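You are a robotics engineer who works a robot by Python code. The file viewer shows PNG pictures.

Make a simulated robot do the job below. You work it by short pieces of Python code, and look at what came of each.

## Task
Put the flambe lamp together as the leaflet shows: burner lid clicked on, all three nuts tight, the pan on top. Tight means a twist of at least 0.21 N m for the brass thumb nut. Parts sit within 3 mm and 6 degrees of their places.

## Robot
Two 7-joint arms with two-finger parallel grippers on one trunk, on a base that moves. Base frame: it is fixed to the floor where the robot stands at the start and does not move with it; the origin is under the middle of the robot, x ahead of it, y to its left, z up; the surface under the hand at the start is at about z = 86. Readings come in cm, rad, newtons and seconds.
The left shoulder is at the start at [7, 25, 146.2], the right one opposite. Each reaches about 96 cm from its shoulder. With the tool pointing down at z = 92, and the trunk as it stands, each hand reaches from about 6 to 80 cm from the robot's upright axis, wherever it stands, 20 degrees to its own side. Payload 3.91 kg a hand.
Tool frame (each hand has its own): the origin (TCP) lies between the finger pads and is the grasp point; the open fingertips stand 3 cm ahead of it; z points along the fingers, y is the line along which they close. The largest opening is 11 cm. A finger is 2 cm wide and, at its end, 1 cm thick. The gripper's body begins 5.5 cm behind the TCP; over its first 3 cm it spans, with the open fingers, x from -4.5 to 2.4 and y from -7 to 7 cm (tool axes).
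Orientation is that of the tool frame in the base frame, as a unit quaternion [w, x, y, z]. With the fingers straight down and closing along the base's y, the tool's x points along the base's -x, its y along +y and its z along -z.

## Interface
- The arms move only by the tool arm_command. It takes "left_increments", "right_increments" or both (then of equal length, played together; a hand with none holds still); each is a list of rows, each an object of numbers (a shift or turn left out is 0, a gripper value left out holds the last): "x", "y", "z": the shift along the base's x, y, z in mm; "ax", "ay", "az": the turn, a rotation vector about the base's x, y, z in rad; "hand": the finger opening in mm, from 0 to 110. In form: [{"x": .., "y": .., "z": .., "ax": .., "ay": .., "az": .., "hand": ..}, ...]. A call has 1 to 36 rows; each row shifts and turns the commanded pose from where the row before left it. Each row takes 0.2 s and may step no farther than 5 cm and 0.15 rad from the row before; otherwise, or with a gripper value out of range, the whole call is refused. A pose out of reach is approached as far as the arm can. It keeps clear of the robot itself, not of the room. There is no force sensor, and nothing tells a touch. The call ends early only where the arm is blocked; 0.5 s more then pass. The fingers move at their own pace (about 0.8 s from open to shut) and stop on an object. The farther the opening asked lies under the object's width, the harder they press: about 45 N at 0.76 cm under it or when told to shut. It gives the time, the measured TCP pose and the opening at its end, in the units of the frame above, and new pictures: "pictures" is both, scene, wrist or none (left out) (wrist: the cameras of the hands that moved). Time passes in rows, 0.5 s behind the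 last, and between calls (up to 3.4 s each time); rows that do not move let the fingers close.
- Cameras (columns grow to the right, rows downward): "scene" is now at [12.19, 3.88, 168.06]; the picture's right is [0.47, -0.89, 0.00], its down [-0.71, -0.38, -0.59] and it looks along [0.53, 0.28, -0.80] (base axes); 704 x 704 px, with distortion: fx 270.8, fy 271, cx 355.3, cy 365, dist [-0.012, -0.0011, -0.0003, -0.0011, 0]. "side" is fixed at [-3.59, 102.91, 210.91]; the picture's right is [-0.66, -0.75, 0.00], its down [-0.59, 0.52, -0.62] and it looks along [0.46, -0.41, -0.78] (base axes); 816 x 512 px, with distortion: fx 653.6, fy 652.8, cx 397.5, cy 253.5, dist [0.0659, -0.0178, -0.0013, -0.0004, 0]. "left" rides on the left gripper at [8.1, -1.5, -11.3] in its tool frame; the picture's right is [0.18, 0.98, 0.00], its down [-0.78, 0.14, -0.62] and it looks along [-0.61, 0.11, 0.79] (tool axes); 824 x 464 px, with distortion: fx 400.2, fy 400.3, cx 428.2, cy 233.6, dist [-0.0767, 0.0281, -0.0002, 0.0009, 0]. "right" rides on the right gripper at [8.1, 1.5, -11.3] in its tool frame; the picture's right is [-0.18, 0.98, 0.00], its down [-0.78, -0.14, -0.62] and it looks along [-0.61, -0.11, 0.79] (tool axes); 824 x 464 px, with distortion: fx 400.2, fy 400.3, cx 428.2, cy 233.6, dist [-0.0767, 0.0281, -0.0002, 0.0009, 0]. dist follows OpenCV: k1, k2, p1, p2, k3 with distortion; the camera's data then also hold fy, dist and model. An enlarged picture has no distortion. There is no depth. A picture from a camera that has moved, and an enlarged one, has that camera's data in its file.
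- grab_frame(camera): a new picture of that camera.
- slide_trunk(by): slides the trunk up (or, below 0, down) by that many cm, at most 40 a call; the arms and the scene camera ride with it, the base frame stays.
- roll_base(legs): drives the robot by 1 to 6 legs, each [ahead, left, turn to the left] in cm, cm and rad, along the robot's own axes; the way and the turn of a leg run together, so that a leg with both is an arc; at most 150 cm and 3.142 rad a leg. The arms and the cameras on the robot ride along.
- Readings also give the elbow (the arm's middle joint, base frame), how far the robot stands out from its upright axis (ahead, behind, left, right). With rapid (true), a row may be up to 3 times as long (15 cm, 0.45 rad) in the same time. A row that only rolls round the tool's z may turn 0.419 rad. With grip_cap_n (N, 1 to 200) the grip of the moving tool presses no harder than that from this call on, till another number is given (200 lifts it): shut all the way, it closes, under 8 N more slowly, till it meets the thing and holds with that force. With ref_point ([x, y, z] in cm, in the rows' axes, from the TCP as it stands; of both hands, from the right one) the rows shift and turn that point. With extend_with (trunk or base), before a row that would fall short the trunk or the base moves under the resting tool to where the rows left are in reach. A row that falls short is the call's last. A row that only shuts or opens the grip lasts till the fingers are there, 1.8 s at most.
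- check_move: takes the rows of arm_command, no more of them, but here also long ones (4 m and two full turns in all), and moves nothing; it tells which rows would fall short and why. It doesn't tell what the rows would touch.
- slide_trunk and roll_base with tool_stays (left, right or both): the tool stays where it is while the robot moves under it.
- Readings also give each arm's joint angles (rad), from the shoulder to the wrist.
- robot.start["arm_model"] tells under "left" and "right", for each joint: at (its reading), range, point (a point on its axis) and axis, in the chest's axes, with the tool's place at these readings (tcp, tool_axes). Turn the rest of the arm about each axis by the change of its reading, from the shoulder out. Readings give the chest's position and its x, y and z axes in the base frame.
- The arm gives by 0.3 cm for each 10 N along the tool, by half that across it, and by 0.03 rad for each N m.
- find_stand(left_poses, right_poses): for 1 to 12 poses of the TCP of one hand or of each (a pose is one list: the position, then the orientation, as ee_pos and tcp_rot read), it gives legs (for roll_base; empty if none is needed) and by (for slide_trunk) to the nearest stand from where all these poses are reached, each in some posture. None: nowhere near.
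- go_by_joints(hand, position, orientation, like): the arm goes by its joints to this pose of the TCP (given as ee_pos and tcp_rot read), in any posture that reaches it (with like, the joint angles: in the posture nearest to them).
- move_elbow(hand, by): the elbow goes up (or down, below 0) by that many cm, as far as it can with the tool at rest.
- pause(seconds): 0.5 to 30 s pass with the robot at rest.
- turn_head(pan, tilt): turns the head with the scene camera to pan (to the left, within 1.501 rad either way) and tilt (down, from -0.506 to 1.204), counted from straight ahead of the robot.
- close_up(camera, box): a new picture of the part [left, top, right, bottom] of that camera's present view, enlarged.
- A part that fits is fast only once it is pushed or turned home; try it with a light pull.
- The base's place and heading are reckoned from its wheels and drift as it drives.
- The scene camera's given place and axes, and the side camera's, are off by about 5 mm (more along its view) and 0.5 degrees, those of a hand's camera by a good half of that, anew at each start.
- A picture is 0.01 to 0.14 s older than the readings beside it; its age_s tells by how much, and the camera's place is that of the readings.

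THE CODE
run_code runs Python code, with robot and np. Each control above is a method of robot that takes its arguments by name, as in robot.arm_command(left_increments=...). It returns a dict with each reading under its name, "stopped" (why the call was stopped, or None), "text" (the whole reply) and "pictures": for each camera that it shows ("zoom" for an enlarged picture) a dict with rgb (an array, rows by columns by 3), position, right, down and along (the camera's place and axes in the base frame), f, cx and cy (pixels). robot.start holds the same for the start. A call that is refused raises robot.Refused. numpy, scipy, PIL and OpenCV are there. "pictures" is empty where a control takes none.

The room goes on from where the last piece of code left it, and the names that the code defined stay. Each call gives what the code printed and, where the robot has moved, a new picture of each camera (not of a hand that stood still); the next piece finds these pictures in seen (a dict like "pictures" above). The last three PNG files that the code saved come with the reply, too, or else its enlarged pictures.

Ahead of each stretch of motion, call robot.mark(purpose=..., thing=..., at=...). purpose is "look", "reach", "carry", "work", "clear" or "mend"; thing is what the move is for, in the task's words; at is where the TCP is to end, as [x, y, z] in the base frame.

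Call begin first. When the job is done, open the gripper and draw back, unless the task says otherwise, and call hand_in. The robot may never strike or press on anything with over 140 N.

Request:
begin()

```text
The code runs in /workdir/runs/start0.
time: 0.0
left_ee_pos: [43.77, 53.88, 111.47]
left_tcp_rot: [-0.001, 0.0, 1.0, -0.001]
left_gripper_width: 10.99
left_joint angles: [-0.019, 1.381, -0.243, 1.876, 1.304, -1.382, 0.353]
left_elbow: [8.77, 63.98, 138.18]
right_ee_pos: [50.05, 2.09, 107.91]
right_tcp_rot: [-0.001, 0.0, 1.0, -0.001]
right_gripper_width: 10.96
right_joint angles: [0.559, 0.051, -0.833, 1.698, 0.483, -2.012, 0.96]
right_elbow: [29.29, -25.59, 112.82]
trunk travel left (down, up): [-89.6, 4.3]
robot x, y, heading: [0.39, -0.15, -0.002]
stands out: [55.7, 29.0, 71.9, 32.6]
chest position: [0.34, 0.28, 146.12]
chest axes: [[1.0, 0.0, -0.0028], [0.0, 1.0, -0.0021], [0.0028, 0.0021, 1.0]]
head pan, tilt: [0.485, 0.932]
at 0 s; pictures: scene, right, left, side
```

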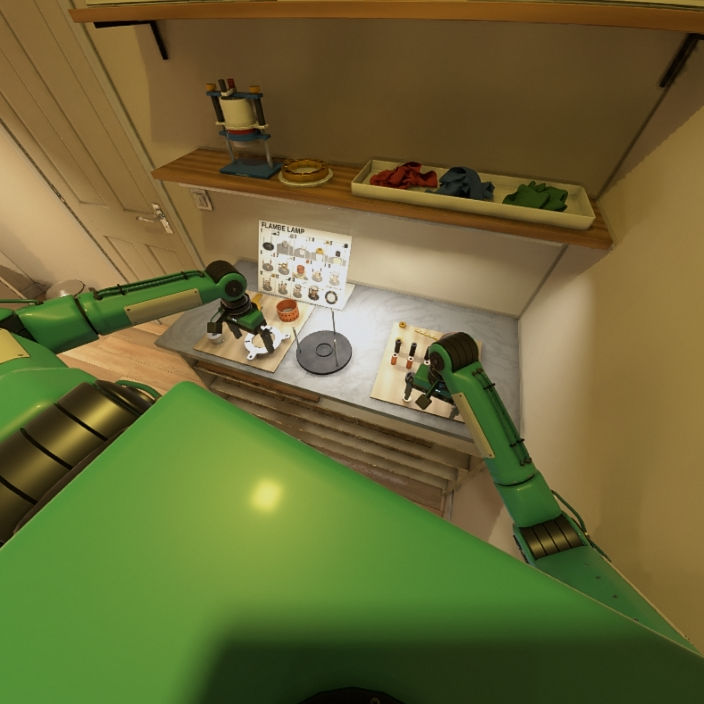

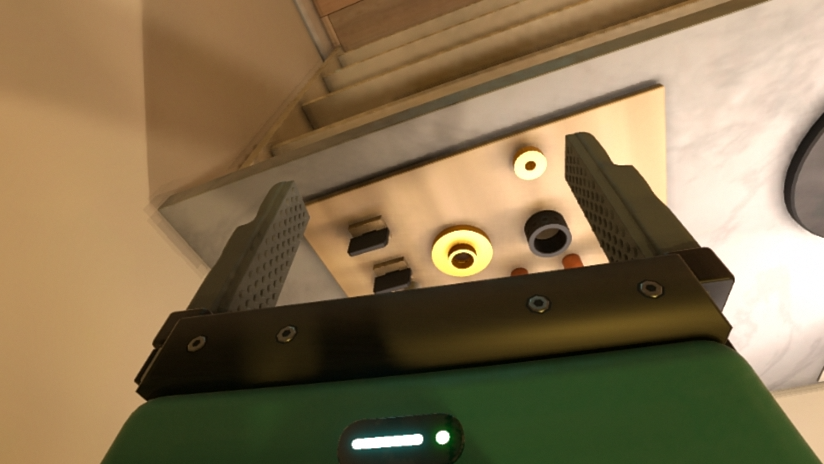

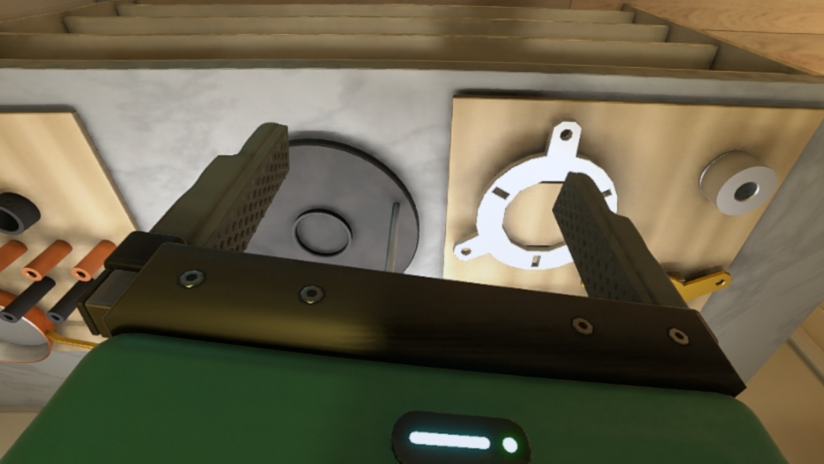

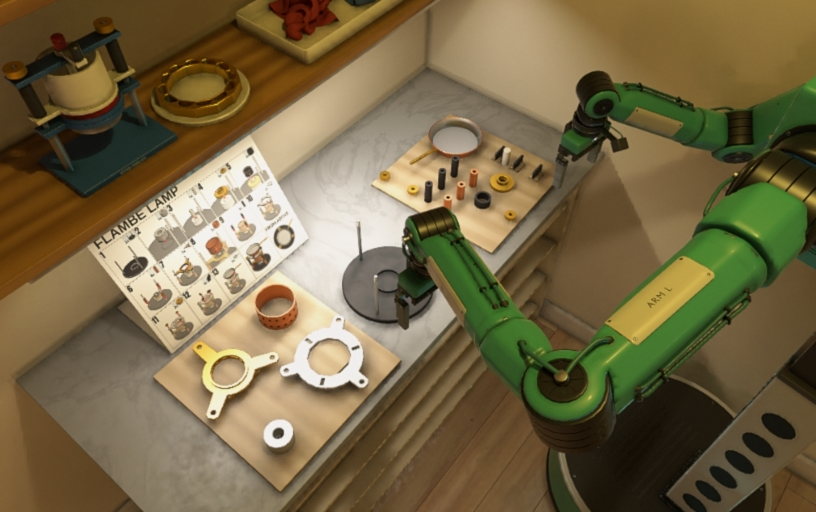

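```python
from PIL import Image
import cv2
print(robot.start.keys())
r=robot.close_up(camera="scene", box=[250,210,360,320])
print(r['text'])
p=r['pictures']['zoom']; print(p['rgb'].shape, {k:v for k,v in p.items() if k!='rgb'})
Image.fromarray(p['rgb']).save('leaf_scene.png')
r=robot.close_up(camera="side", box=[80,130,320,360])
p=r['pictures']['zoom']; print(p['rgb'].shape)
Image.fromarray(p['rgb']).save('leaf_side.png')
```

```text
dict_keys(['stopped', 'text', 'time', 'left_ee_pos', 'left_tcp_rot', 'left_gripper_width', 'left_joint angles', 'left_elbow', 'right_ee_pos', 'right_tcp_rot', 'right_gripper_width', 'right_joint angles', 'right_elbow', 'trunk travel left (down, up)', 'robot x, y, heading', 'stands out', 'chest position', 'chest axes', 'head pan, tilt', 'pictures', 'arm_model'])
6.37 times; it has an f, cx and cy of its own
(704, 704, 3) {'position': array([ 12.19,   3.88, 168.06]), 'right': array([ 4.657e-01, -8.850e-01,  5.000e-04]), 'down': array([-0.7121, -0.375 , -0.5936]), 'along': array([ 0.5255,  0.276 , -0.8048]), 'f': 1723.8, 'cx': 672.9, 'cy': 990.1, 'age_s': 0.097}
(510, 816, 3)
at 0 s; pictures: leaf_scene.png, leaf_side.png
```

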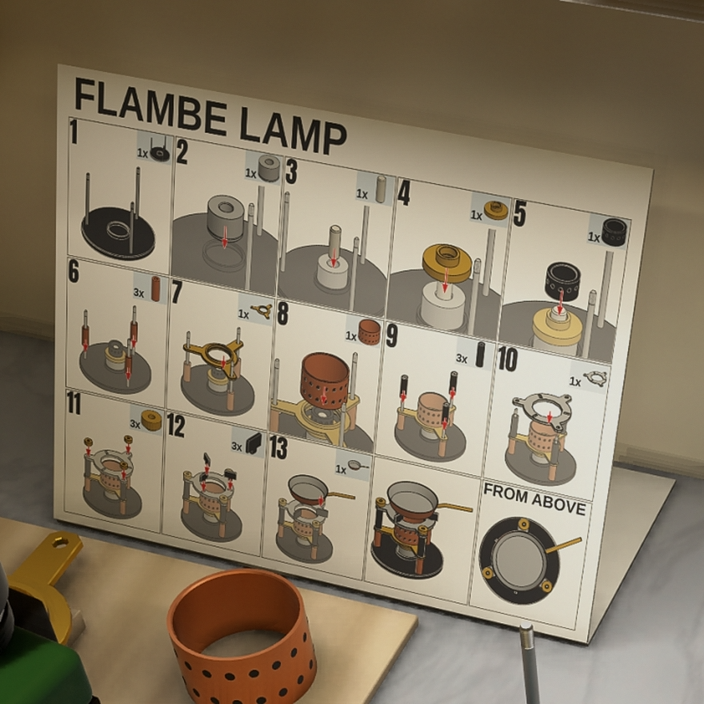

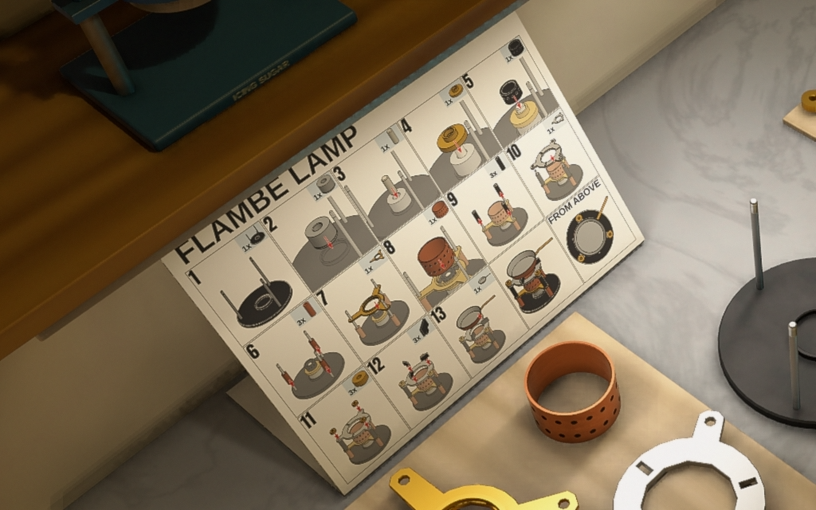

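```python
def zoom(cam, box, name=None):
    r=robot.close_up(camera=cam, box=[int(b) for b in box])
    p=r['pictures']['zoom']
    if name: Image.fromarray(p['rgb']).save(name)
    return p
z1=zoom('side',[90,215,226,300],'a.png')
z2=zoom('side',[170,145,306,230],'b.png')
z3=zoom('side',[130,265,266,350],'c.png')
```

```text
at 0 s; pictures: a.png, b.png, c.png
```

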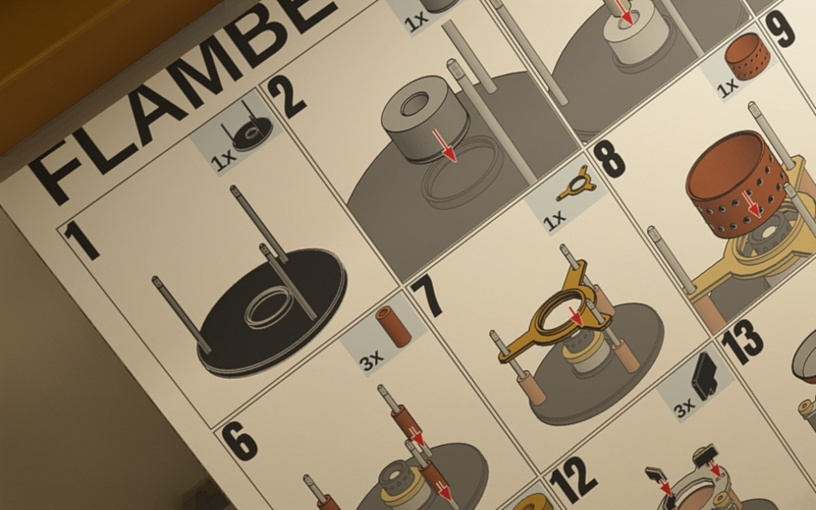

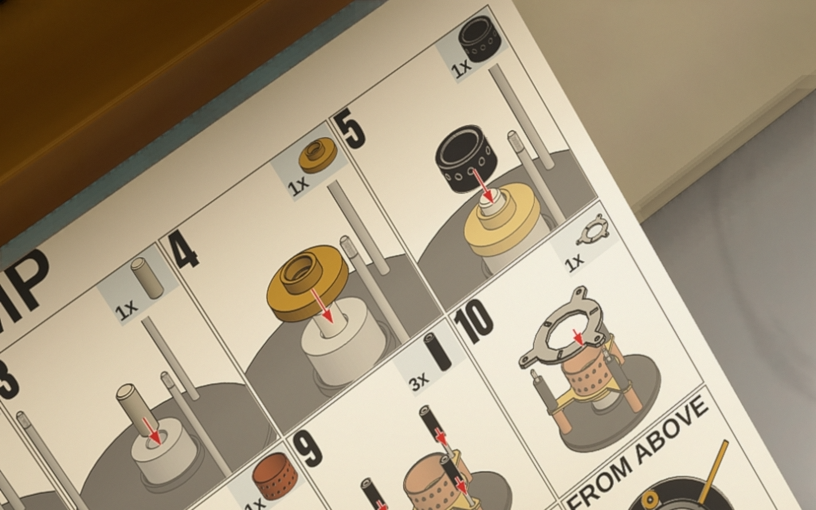

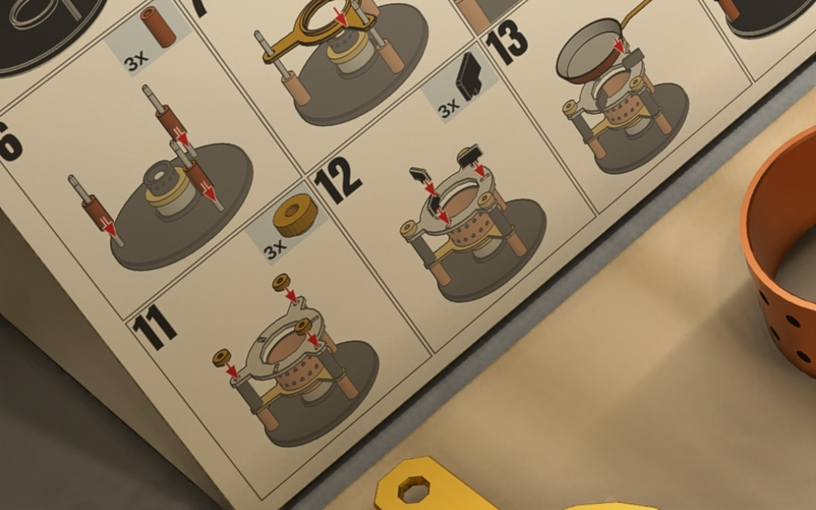

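```python
z1=zoom('side',[190,200,326,285],'a.png')
z2=zoom('scene',[255,255,315,315],'b.png')
z3=zoom('scene',[295,255,355,315],'c.png')
```

```text
at 0 s; pictures: a.png, b.png, c.png
```

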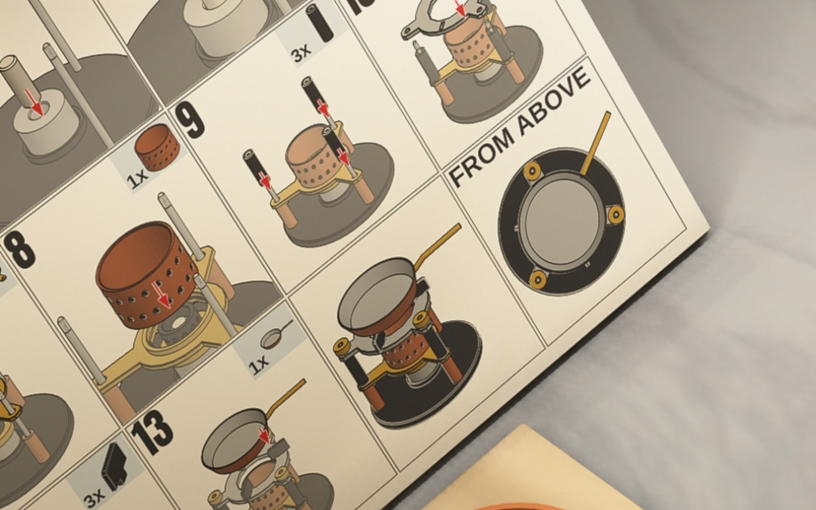

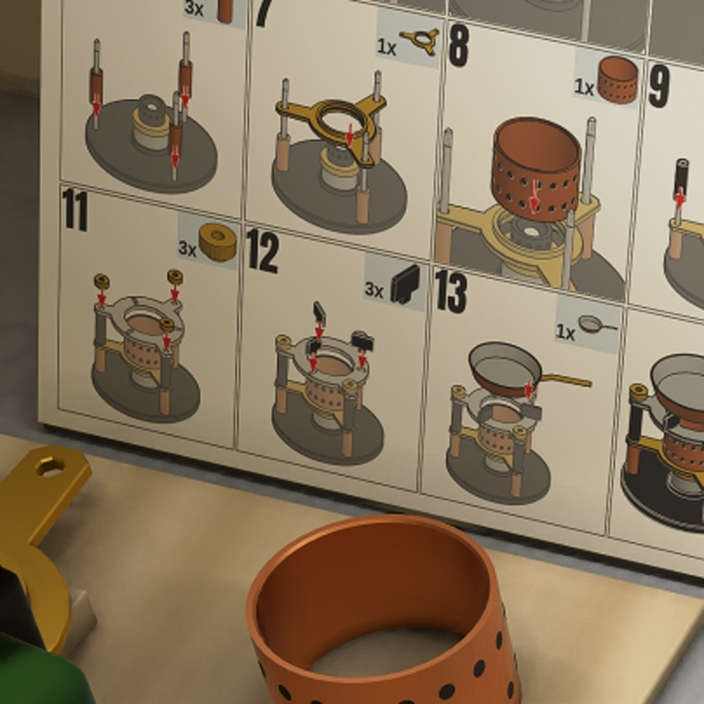

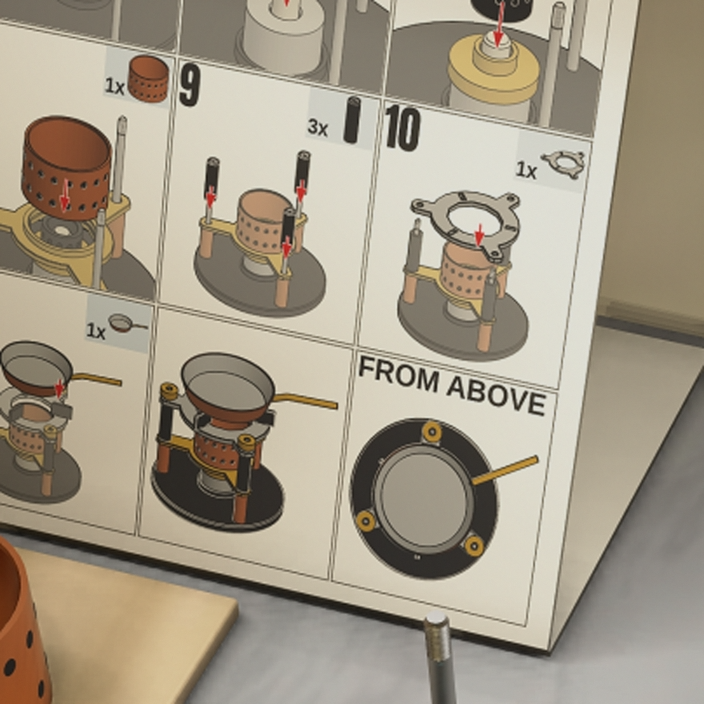

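```python
Z={}
Z['sR']=zoom('side',[370,110,570,235],'a.png')
Z['sL']=zoom('side',[150,270,420,470],'b.png')
Z['sB']=zoom('side',[320,205,456,335],'c.png')
```

```text
at 0 s; pictures: a.png, b.png, c.png
```

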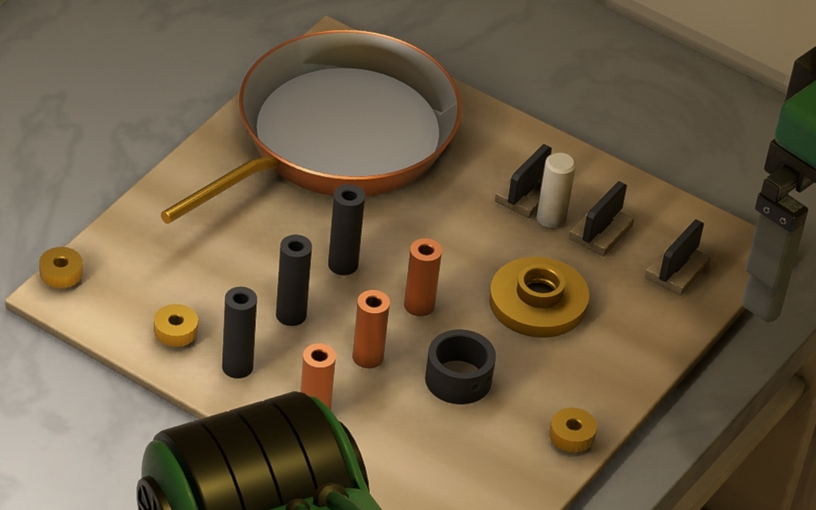

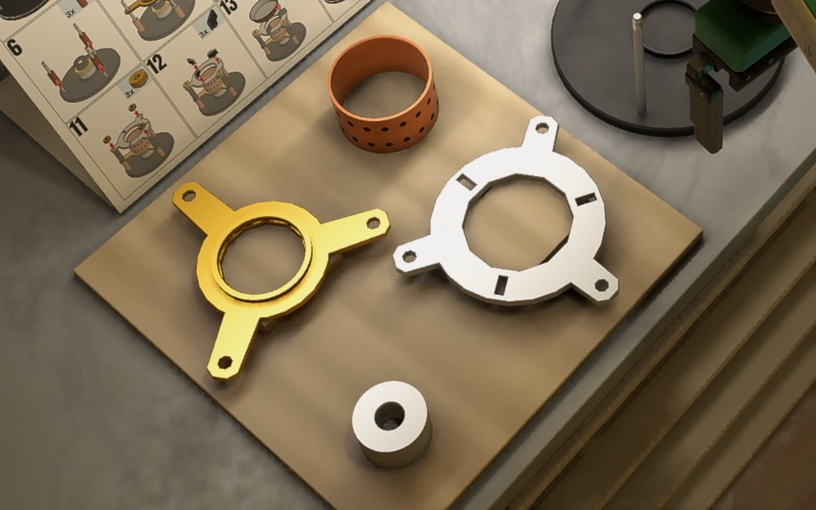

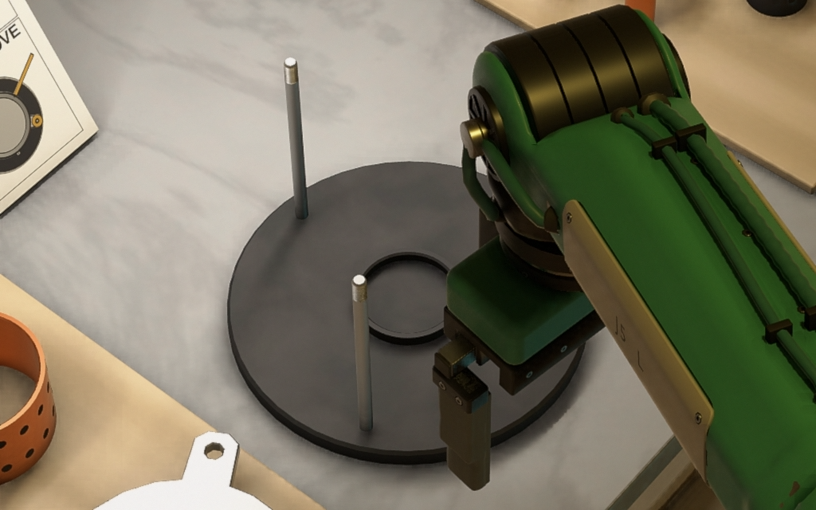

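```python
Z['hR']=zoom('scene',[368,310,485,427],'a.png')
Z['hL']=zoom('scene',[190,275,310,395],'b.png')
Z['hB']=zoom('scene',[270,285,385,400],'c.png')
import json
print(robot.start['arm_model'])
for k,v in robot.start['pictures'].items(): print(k,{a:b for a,b in v.items() if a!='rgb'})
```

```text
{'left': {'at': [-0.01868, 1.37986, -0.24312, 1.87588, 1.30428, -1.38282, 0.35186], 'range': [[-1.15192, 2.96706], [-0.40143, 2.56563], [-2.56563, 2.56563], [0.03491, 2.51327], [-2.86234, 2.86234], [-2.00713, 2.00713], [-3.00197, 3.00197]], 'point': [[6.59, 17.14, 0.09], [6.59, 24.7, 0.1], [6.55, 36.48, -2.15], [8.4, 63.9, -7.91], [19.9, 61.74, -10.6], [43.13, 53.23, -15.22], [43.15, 53.25, -20.72]], 'axis': [[0.0, -1.0, -0.0021], [0.9999, 0.0, -0.0159], [0.003, -0.9822, 0.1878], [-0.2558, -0.1823, -0.9494], [-0.923, 0.3381, 0.1838], [-0.3447, -0.9387, -0.0043], [-0.0043, -0.003, 1.0]], 'slides': [False, False, False, False, False, False, False], 'tcp': [43.21, 53.29, -34.22], 'tool_axes': [[-1.0, 0.0001, -0.0043], [0.0001, 1.0, 0.003], [0.0043, 0.003, -1.0]]}, 'right': {'at': [0.55763, 0.05096, -0.83339, 1.69838, 0.48415, -2.01289, 0.95941], 'range': [[-1.15192, 2.96706], [-0.40143, 2.56563], [-2.56563, 2.56563], [0.03491, 2.51327], [-2.86234, 2.86234], [-2.00713, 2.00713], [-3.00197, 3.00197]], 'point': [[6.59, -17.74, 0.02], [6.59, -25.3, 0.0], [12.96, -25.89, -10.15], [29.0, -25.79, -33.19], [36.33, -16.96, -29.67], [49.34, 1.63, -18.8], [49.37, 1.65, -24.3]], 'axis': [[0.0, -1.0, -0.0021], [-0.847, 0.0011, -0.5316], [0.5309, -0.0492, -0.846], [0.6087, -0.6724, 0.4211], [0.5173, 0.7388, 0.432], [0.8188, -0.5741, 0.0015], [0.0039, 0.0028, -1.0]], 'slides': [False, False, False, False, False, False, False], 'tcp': [49.42, 1.69, -37.8], 'tool_axes': [[-1.0, 0.0001, -0.0039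], [0.0001, 1.0, 0.0028], [0.0039, 0.0028, -1.0]]}}
scene {'position': array([ 12.19,   3.88, 168.06]), 'right': array([ 4.657e-01, -8.850e-01,  5.000e-04]), 'down': array([-0.7121, -0.375 , -0.5936]), 'along': array([ 0.5255,  0.276 , -0.8048]), 'f': 270.8, 'cx': 355.3, 'cy': 365.0, 'fy': 271.0, 'dist': array([-0.012 , -0.0011, -0.0003, -0.0011,  0.    ]), 'model': 'radial', 'age_s': 0.097}
right {'position': array([ 42.14,   3.66, 119.25]), 'right': array([ 0.1767,  0.9843, -0.0022]), 'down': array([ 0.7757, -0.1379,  0.6159]), 'along': array([ 0.6059, -0.1106, -0.7878]), 'f': 400.2, 'cx': 428.2, 'cy': 233.6, 'fy': 400.3, 'dist': array([-0.0767,  0.0281, -0.0002,  0.0009,  0.    ]), 'model': 'radial', 'age_s': 0.091}
left {'position': array([ 35.74,  52.29, 122.6 ]), 'right': array([-0.1776,  0.9841, -0.0011]), 'down': array([0.7757, 0.1406, 0.6152]), 'along': array([ 0.6056,  0.1084, -0.7883]), 'f': 400.2, 'cx': 428.2, 'cy': 233.6, 'fy': 400.3, 'dist': array([-0.0767,  0.0281, -0.0002,  0.0009,  0.    ]), 'model': 'radial', 'age_s': 0.118}
side {'position': array([ -3.59, 102.91, 210.91]), 'right': array([-0.662 , -0.7495,  0.    ]), 'down': array([-0.588 ,  0.5194, -0.6201]), 'along': array([ 0.4648, -0.4105, -0.7846]), 'f': 653.6, 'cx': 397.5, 'cy': 253.5, 'fy': 652.8, 'dist': array([ 0.0659, -0.0178, -0.0013, -0.0004,  0.    ]), 'model': 'radial', 'age_s': 0.085}
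at 0 s; pictures: a.png, b.png, c.png
```

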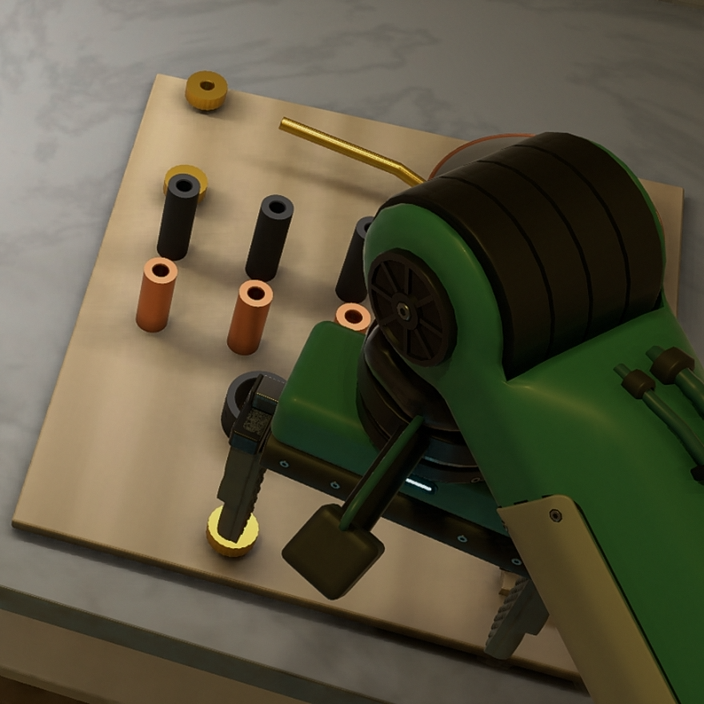

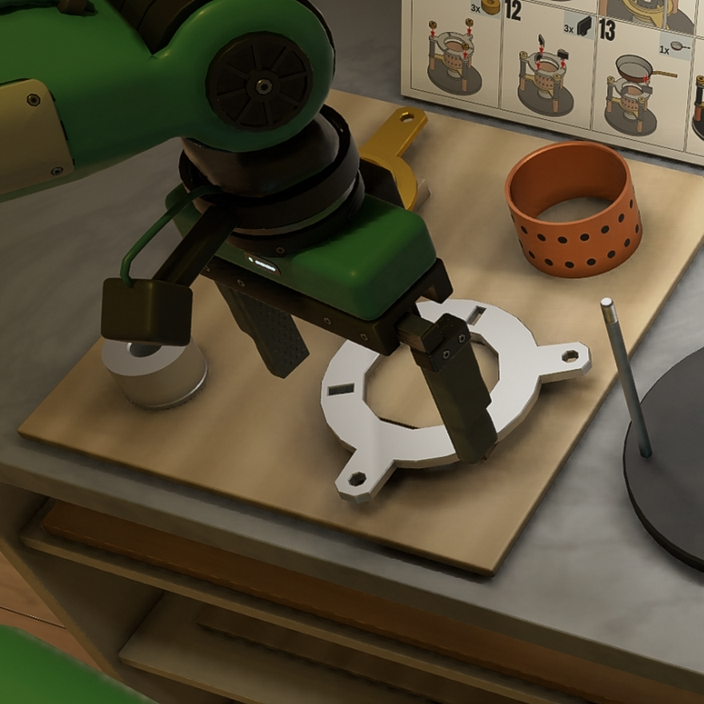

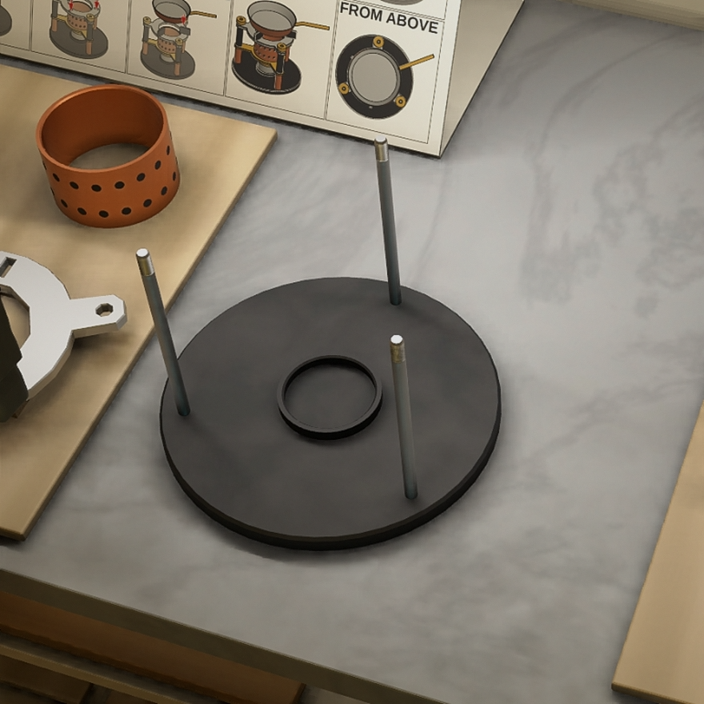

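```python
import time, pickle
from scipy.spatial.transform import Rotation as Rot
from scipy.optimize import least_squares
np.set_printoptions(precision=3, suppress=True, linewidth=150)
def camR(p):
    R=np.array([p['right'],p['down'],p['along']],float)
    u,s,vt=np.linalg.svd(R); return u@vt
def proj(p,X):
    X=np.atleast_2d(np.asarray(X,float)); c=(X-p['position'])@camR(p).T
    x=c[:,0]/c[:,2]; y=c[:,1]/c[:,2]
    if p.get('dist') is not None:
        k1,k2,p1,p2,k3=p['dist']; r2=x*x+y*y; s=1+k1*r2+k2*r2*r2+k3*r2**3
        x,y=x*s+2*p1*x*y+p2*(r2+2*x*x), y*s+p1*(r2+2*y*y)+2*p2*x*y
    return np.c_[p['f']*x+p['cx'], p.get('fy',p['f'])*y+p['cy']]
def ray(p,uv):
    u,v=uv
    if p.get('dist') is not None:
        K=np.array([[p['f'],0,p['cx']],[0,p.get('fy',p['f']),p['cy']],[0,0,1]])
        x,y=cv2.undistortPoints(np.array([[[u,v]]],float),K,np.array(p['dist'],float))[0,0]
    else:
        x,y=(u-p['cx'])/p['f'],(v-p['cy'])/p.get('fy',p['f'])
    d=camR(p).T@np.array([x,y,1.]); return np.array(p['position'],float), d/np.linalg.norm(d)
def onz(p,uv,z):
    o,d=ray(p,uv); return o+d*(z-o[2])/d[2]
def tri(*obs):
    A=np.zeros((3,3));b=np.zeros(3);rs=[]
    for p,uv in obs:
        o,d=ray(p,uv);M=np.eye(3)-np.outer(d,d);A+=M;b+=M@o;rs.append((o,M))
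    X=np.linalg.solve(A,b); return X,[round(float(np.linalg.norm(M@(X-o))),2) for o,M in rs]
print('rodA(far)',tri((Z['sB'],(291,62)),(Z['hB'],(381,142))))
print('rodB(left)',tri((Z['sB'],(359.5,280)),(Z['hB'],(143,253))))
print('rodA foot',tri((Z['sB'],(301,216)),(Z['hB'],(395,301))))
print('rodB foot',tri((Z['sB'],(366,428)),(Z['hB'],(183,411))))
print('ring',tri((Z['sB'],(409,295)),(Z['hB'],(330,393))))
print('nut far',tri((Z['sR'],(61,262)),(Z['hR'],(207,85))))
print('cu2',tri((Z['sR'],(373,301)),(Z['hR'],(255,293))))
print('cu1',tri((Z['sR'],(319,355)),(Z['hR'],(160,270))))
print('bk1',tri((Z['sR'],(240,298)),(Z['hR'],(183,185))))
print('bk2',tri((Z['sR'],(295,246)),(Z['hR'],(277,207))))
print('board R corner',tri((Z['sR'],(6,301)),(Z['hR'],(157,74))))
print('handle end',tri((Z['sR'],(166,217)),(Z['hR'],(282,124))))
print('top hole1',tri((Z['sL'],(542,128)),(Z['hL'],(570,356))))
print('top hole2',tri((Z['sL'],(601,286)),(Z['hL'],(357,479))))
print('spider hole',tri((Z['sL'],(189,196)),(Z['hL'],(407,117))))
print('wind',tri((Z['sL'],(381,78)),(Z['hL'],(568,183))))
Z['lL']=zoom('left',[430,90,800,300],'a.png')
Z['rR']=zoom('right',[320,120,620,300],'b.png')
Z['lB']=zoom('left',[220,120,460,280],'c.png')
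```

```text
rodA(far) (array([ 74.192,  45.961, 101.421]), [0.16, 0.16])
rodB(left) (array([ 59.98 ,  52.983, 101.495]), [0.26, 0.26])
rodA foot (array([74.223, 46.094, 87.429]), [0.31, 0.31])
rodB foot (array([59.928, 53.093, 87.44 ]), [0.35, 0.35])
ring (array([65.022, 45.38 , 88.11 ]), [0.34, 0.34])
nut far (array([91.287, 23.693, 88.616]), [0.26, 0.26])
cu2 (array([73.056, 13.844, 92.22 ]), [0.18, 0.18])
cu1 (array([72.041, 19.498, 92.185]), [0.21, 0.21])
bk1 (array([77.935, 20.604, 93.353]), [0.21, 0.21])
bk2 (array([79.004, 14.891, 93.288]), [0.2, 0.2])
board R corner (array([92.24 , 27.611, 86.995]), [0.29, 0.29])
handle end (array([88.083, 17.466, 90.868]), [0.2, 0.2])
top hole1 (array([63.455, 61.224, 89.276]), [0.31, 0.31])
top hole2 (array([48.633, 66.941, 89.171]), [0.34, 0.34])
spider hole (array([77.982, 87.342, 88.916]), [0.38, 0.38])
wind (array([75.148, 69.326, 91.947]), [0.34, 0.34])
at 0 s; pictures: a.png, b.png, c.png
```

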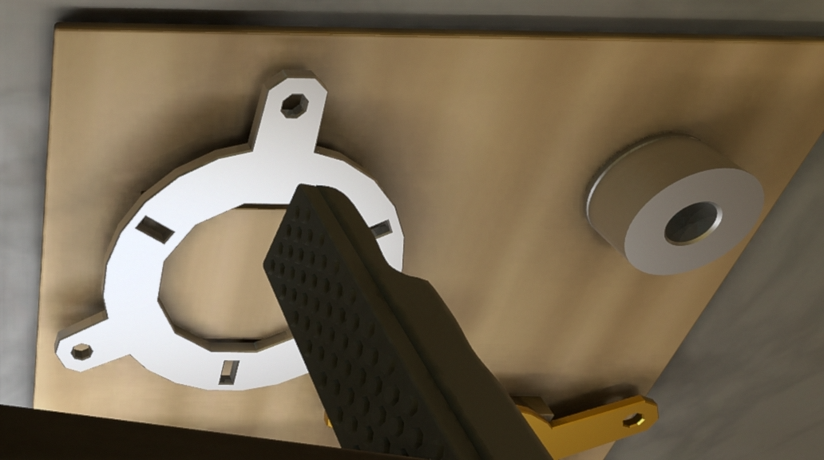

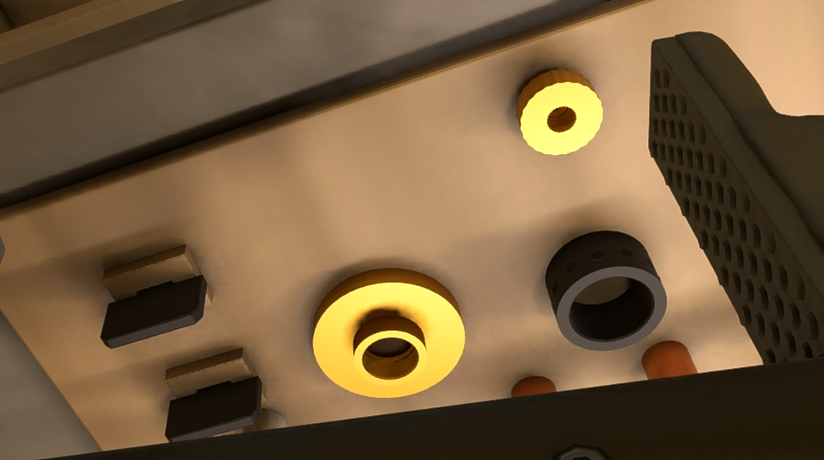

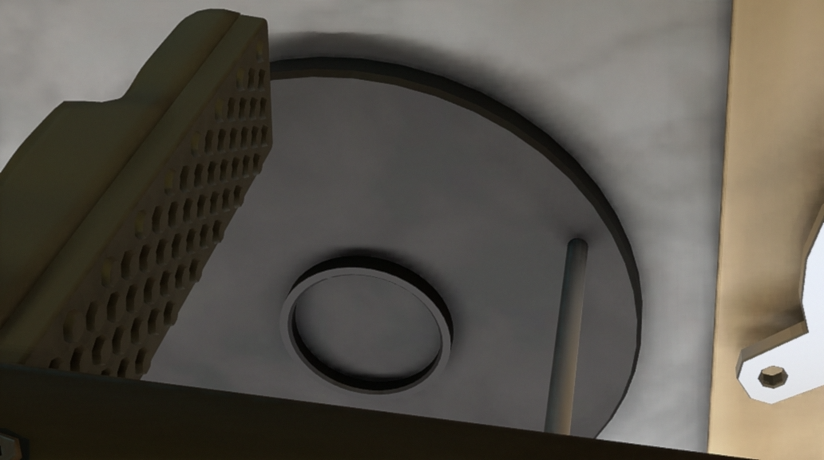

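```python
S=robot.start
for k in S:
    if k not in('pictures','arm_model','text'): print(k,S[k])
P0=S['pictures']
sc,sd=P0['scene'],P0['side']
print('counter far right corner',tri((sc,(519,320)),(sd,(429,68))))
print('counter edge (left cam)',[onz(P0['left'],uv,86.3) for uv in [(0,69),(400,69),(800,81)]])
print('counter edge (right cam)',[onz(P0['right'],uv,86.3) for uv in [(160,208),(500,82),(700,15)]])
print('counter (side)',[onz(sd,uv,86.3) for uv in [(17,382),(429,68),(285,505),(600,160)]])
Z['s_sh']=zoom('side',[0,0,480,300],'a.png')
Z['h_sh']=zoom('scene',[140,60,420,340],'b.png')
Z['s_rb']=zoom('side',[480,260,816,512],'c.png')
```

```text
stopped None
time 0.0
left_ee_pos [43.77, 53.88, 111.47]
left_tcp_rot [-0.001, 0.0, 1.0, -0.001]
left_gripper_width 10.99
left_joint angles [-0.019, 1.381, -0.243, 1.876, 1.304, -1.382, 0.353]
left_elbow [8.77, 63.98, 138.18]
right_ee_pos [50.05, 2.09, 107.91]
right_tcp_rot [-0.001, 0.0, 1.0, -0.001]
right_gripper_width 10.96
right_joint angles [0.559, 0.051, -0.833, 1.698, 0.483, -2.012, 0.96]
right_elbow [29.29, -25.59, 112.82]
trunk travel left (down, up) [-89.6, 4.3]
robot x, y, heading [0.39, -0.15, -0.002]
stands out [55.7, 29.0, 71.9, 32.6]
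chest position [0.34, 0.28, 146.12]
chest axes [[1.0, 0.0, -0.0028], [0.0, 1.0, -0.0021], [0.0028, 0.0021, 1.0]]
head pan, tilt [0.485, 0.932]
counter far right corner (array([119.958, -19.305,  85.699]), [0.36, 0.36])
counter edge (left cam) [array([51.914, 15.554, 86.3  ]), array([46.001, 51.575, 86.3  ]), array([40.007, 87.758, 86.3  ])]
counter edge (right cam) [array([ 59.368, -27.547,  86.3  ]), array([53.094,  7.55 , 86.3  ]), array([50.482, 22.888, 86.3  ])]
counter (side) [array([ 96.778, 119.017,  86.3  ]), array([118.895, -18.351,  86.3  ]), array([39.5  , 92.585, 86.3  ]), array([ 58.073, -24.973,  86.3  ])]
at 0 s; pictures: a.png, b.png, c.png
```

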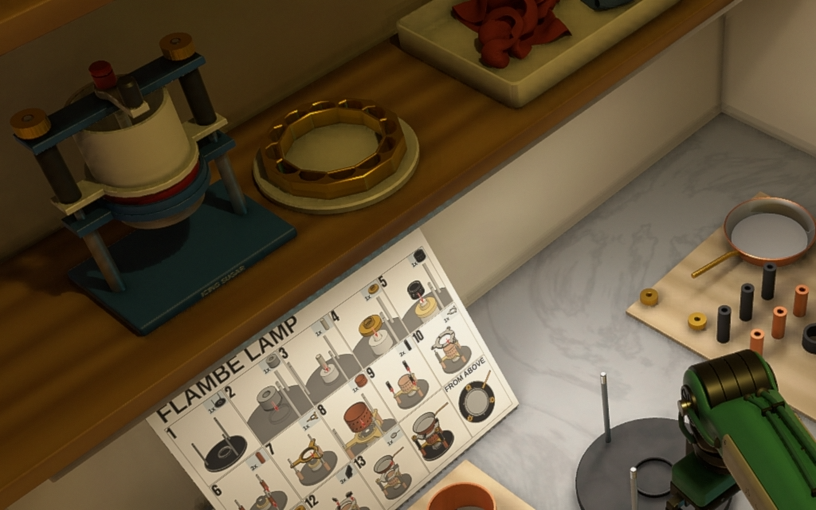

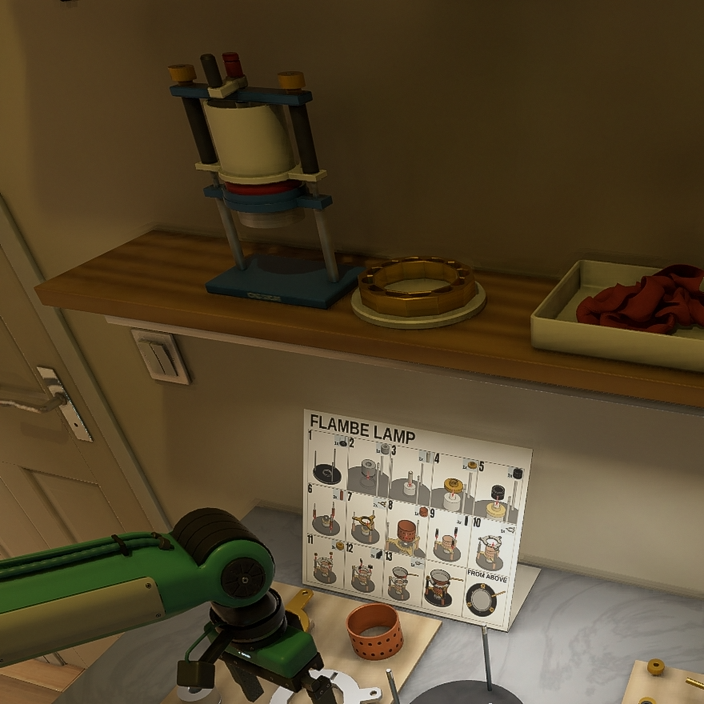

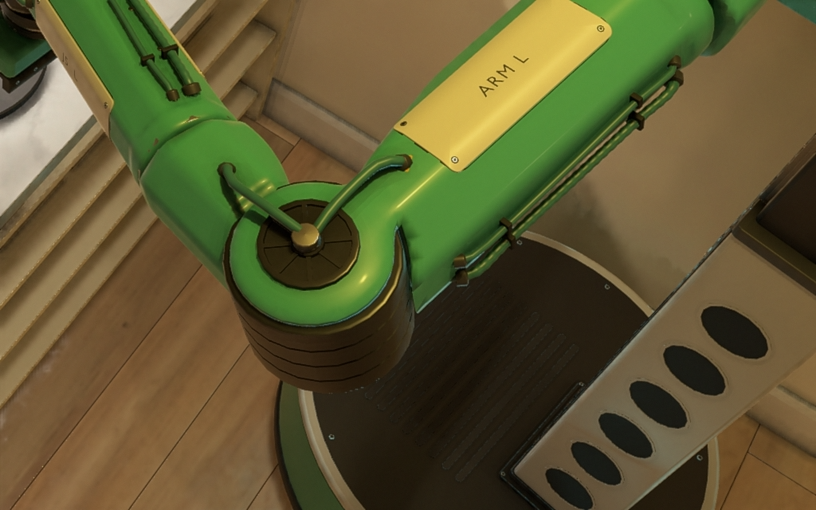

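```python
print('shelf',tri((Z['s_sh'],(141,336)),(Z['h_sh'],(206,293))),tri((Z['s_sh'],(296,236)),(Z['h_sh'],(327,309))),tri((Z['s_sh'],(519,109)),(Z['h_sh'],(533,348))))
Z['r_fin']=zoom('right',[320,205,458,297],'a.png')
Z['l_tank']=zoom('left',[670,140,808,222],'b.png')
Z['s_fin']=zoom('side',[450,130,586,215],'c.png')
```

```text
shelf (array([ 83.494,  92.391, 133.845]), [0.05, 0.05]) (array([ 86.469,  74.344, 133.801]), [0.23, 0.23]) (array([ 88.097,  44.854, 134.109]), [0.14, 0.14])
at 0 s; pictures: a.png, b.png, c.png
```

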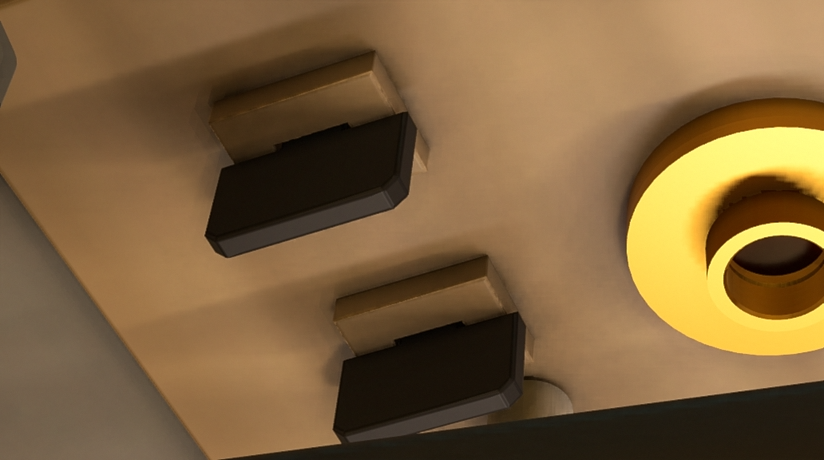

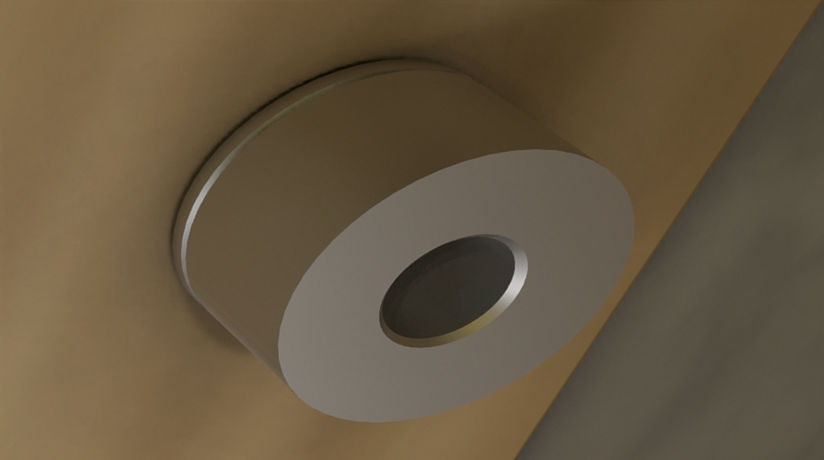

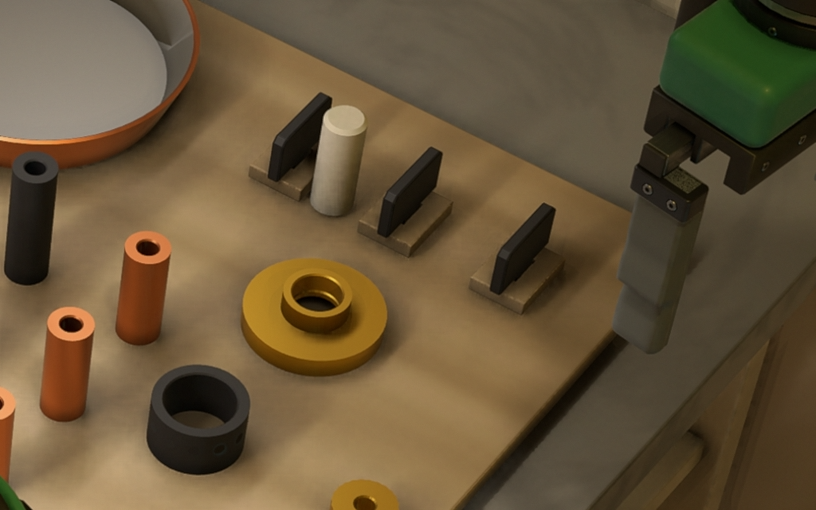

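```python
Z['s_spider']=zoom('side',[160,335,296,425],'a.png')
Z['s_top']=zoom('side',[260,310,396,400],'b.png')
Z['r_lid']=zoom('right',[425,200,585,290],'c.png')
```

```text
at 0 s; pictures: a.png, b.png, c.png
```

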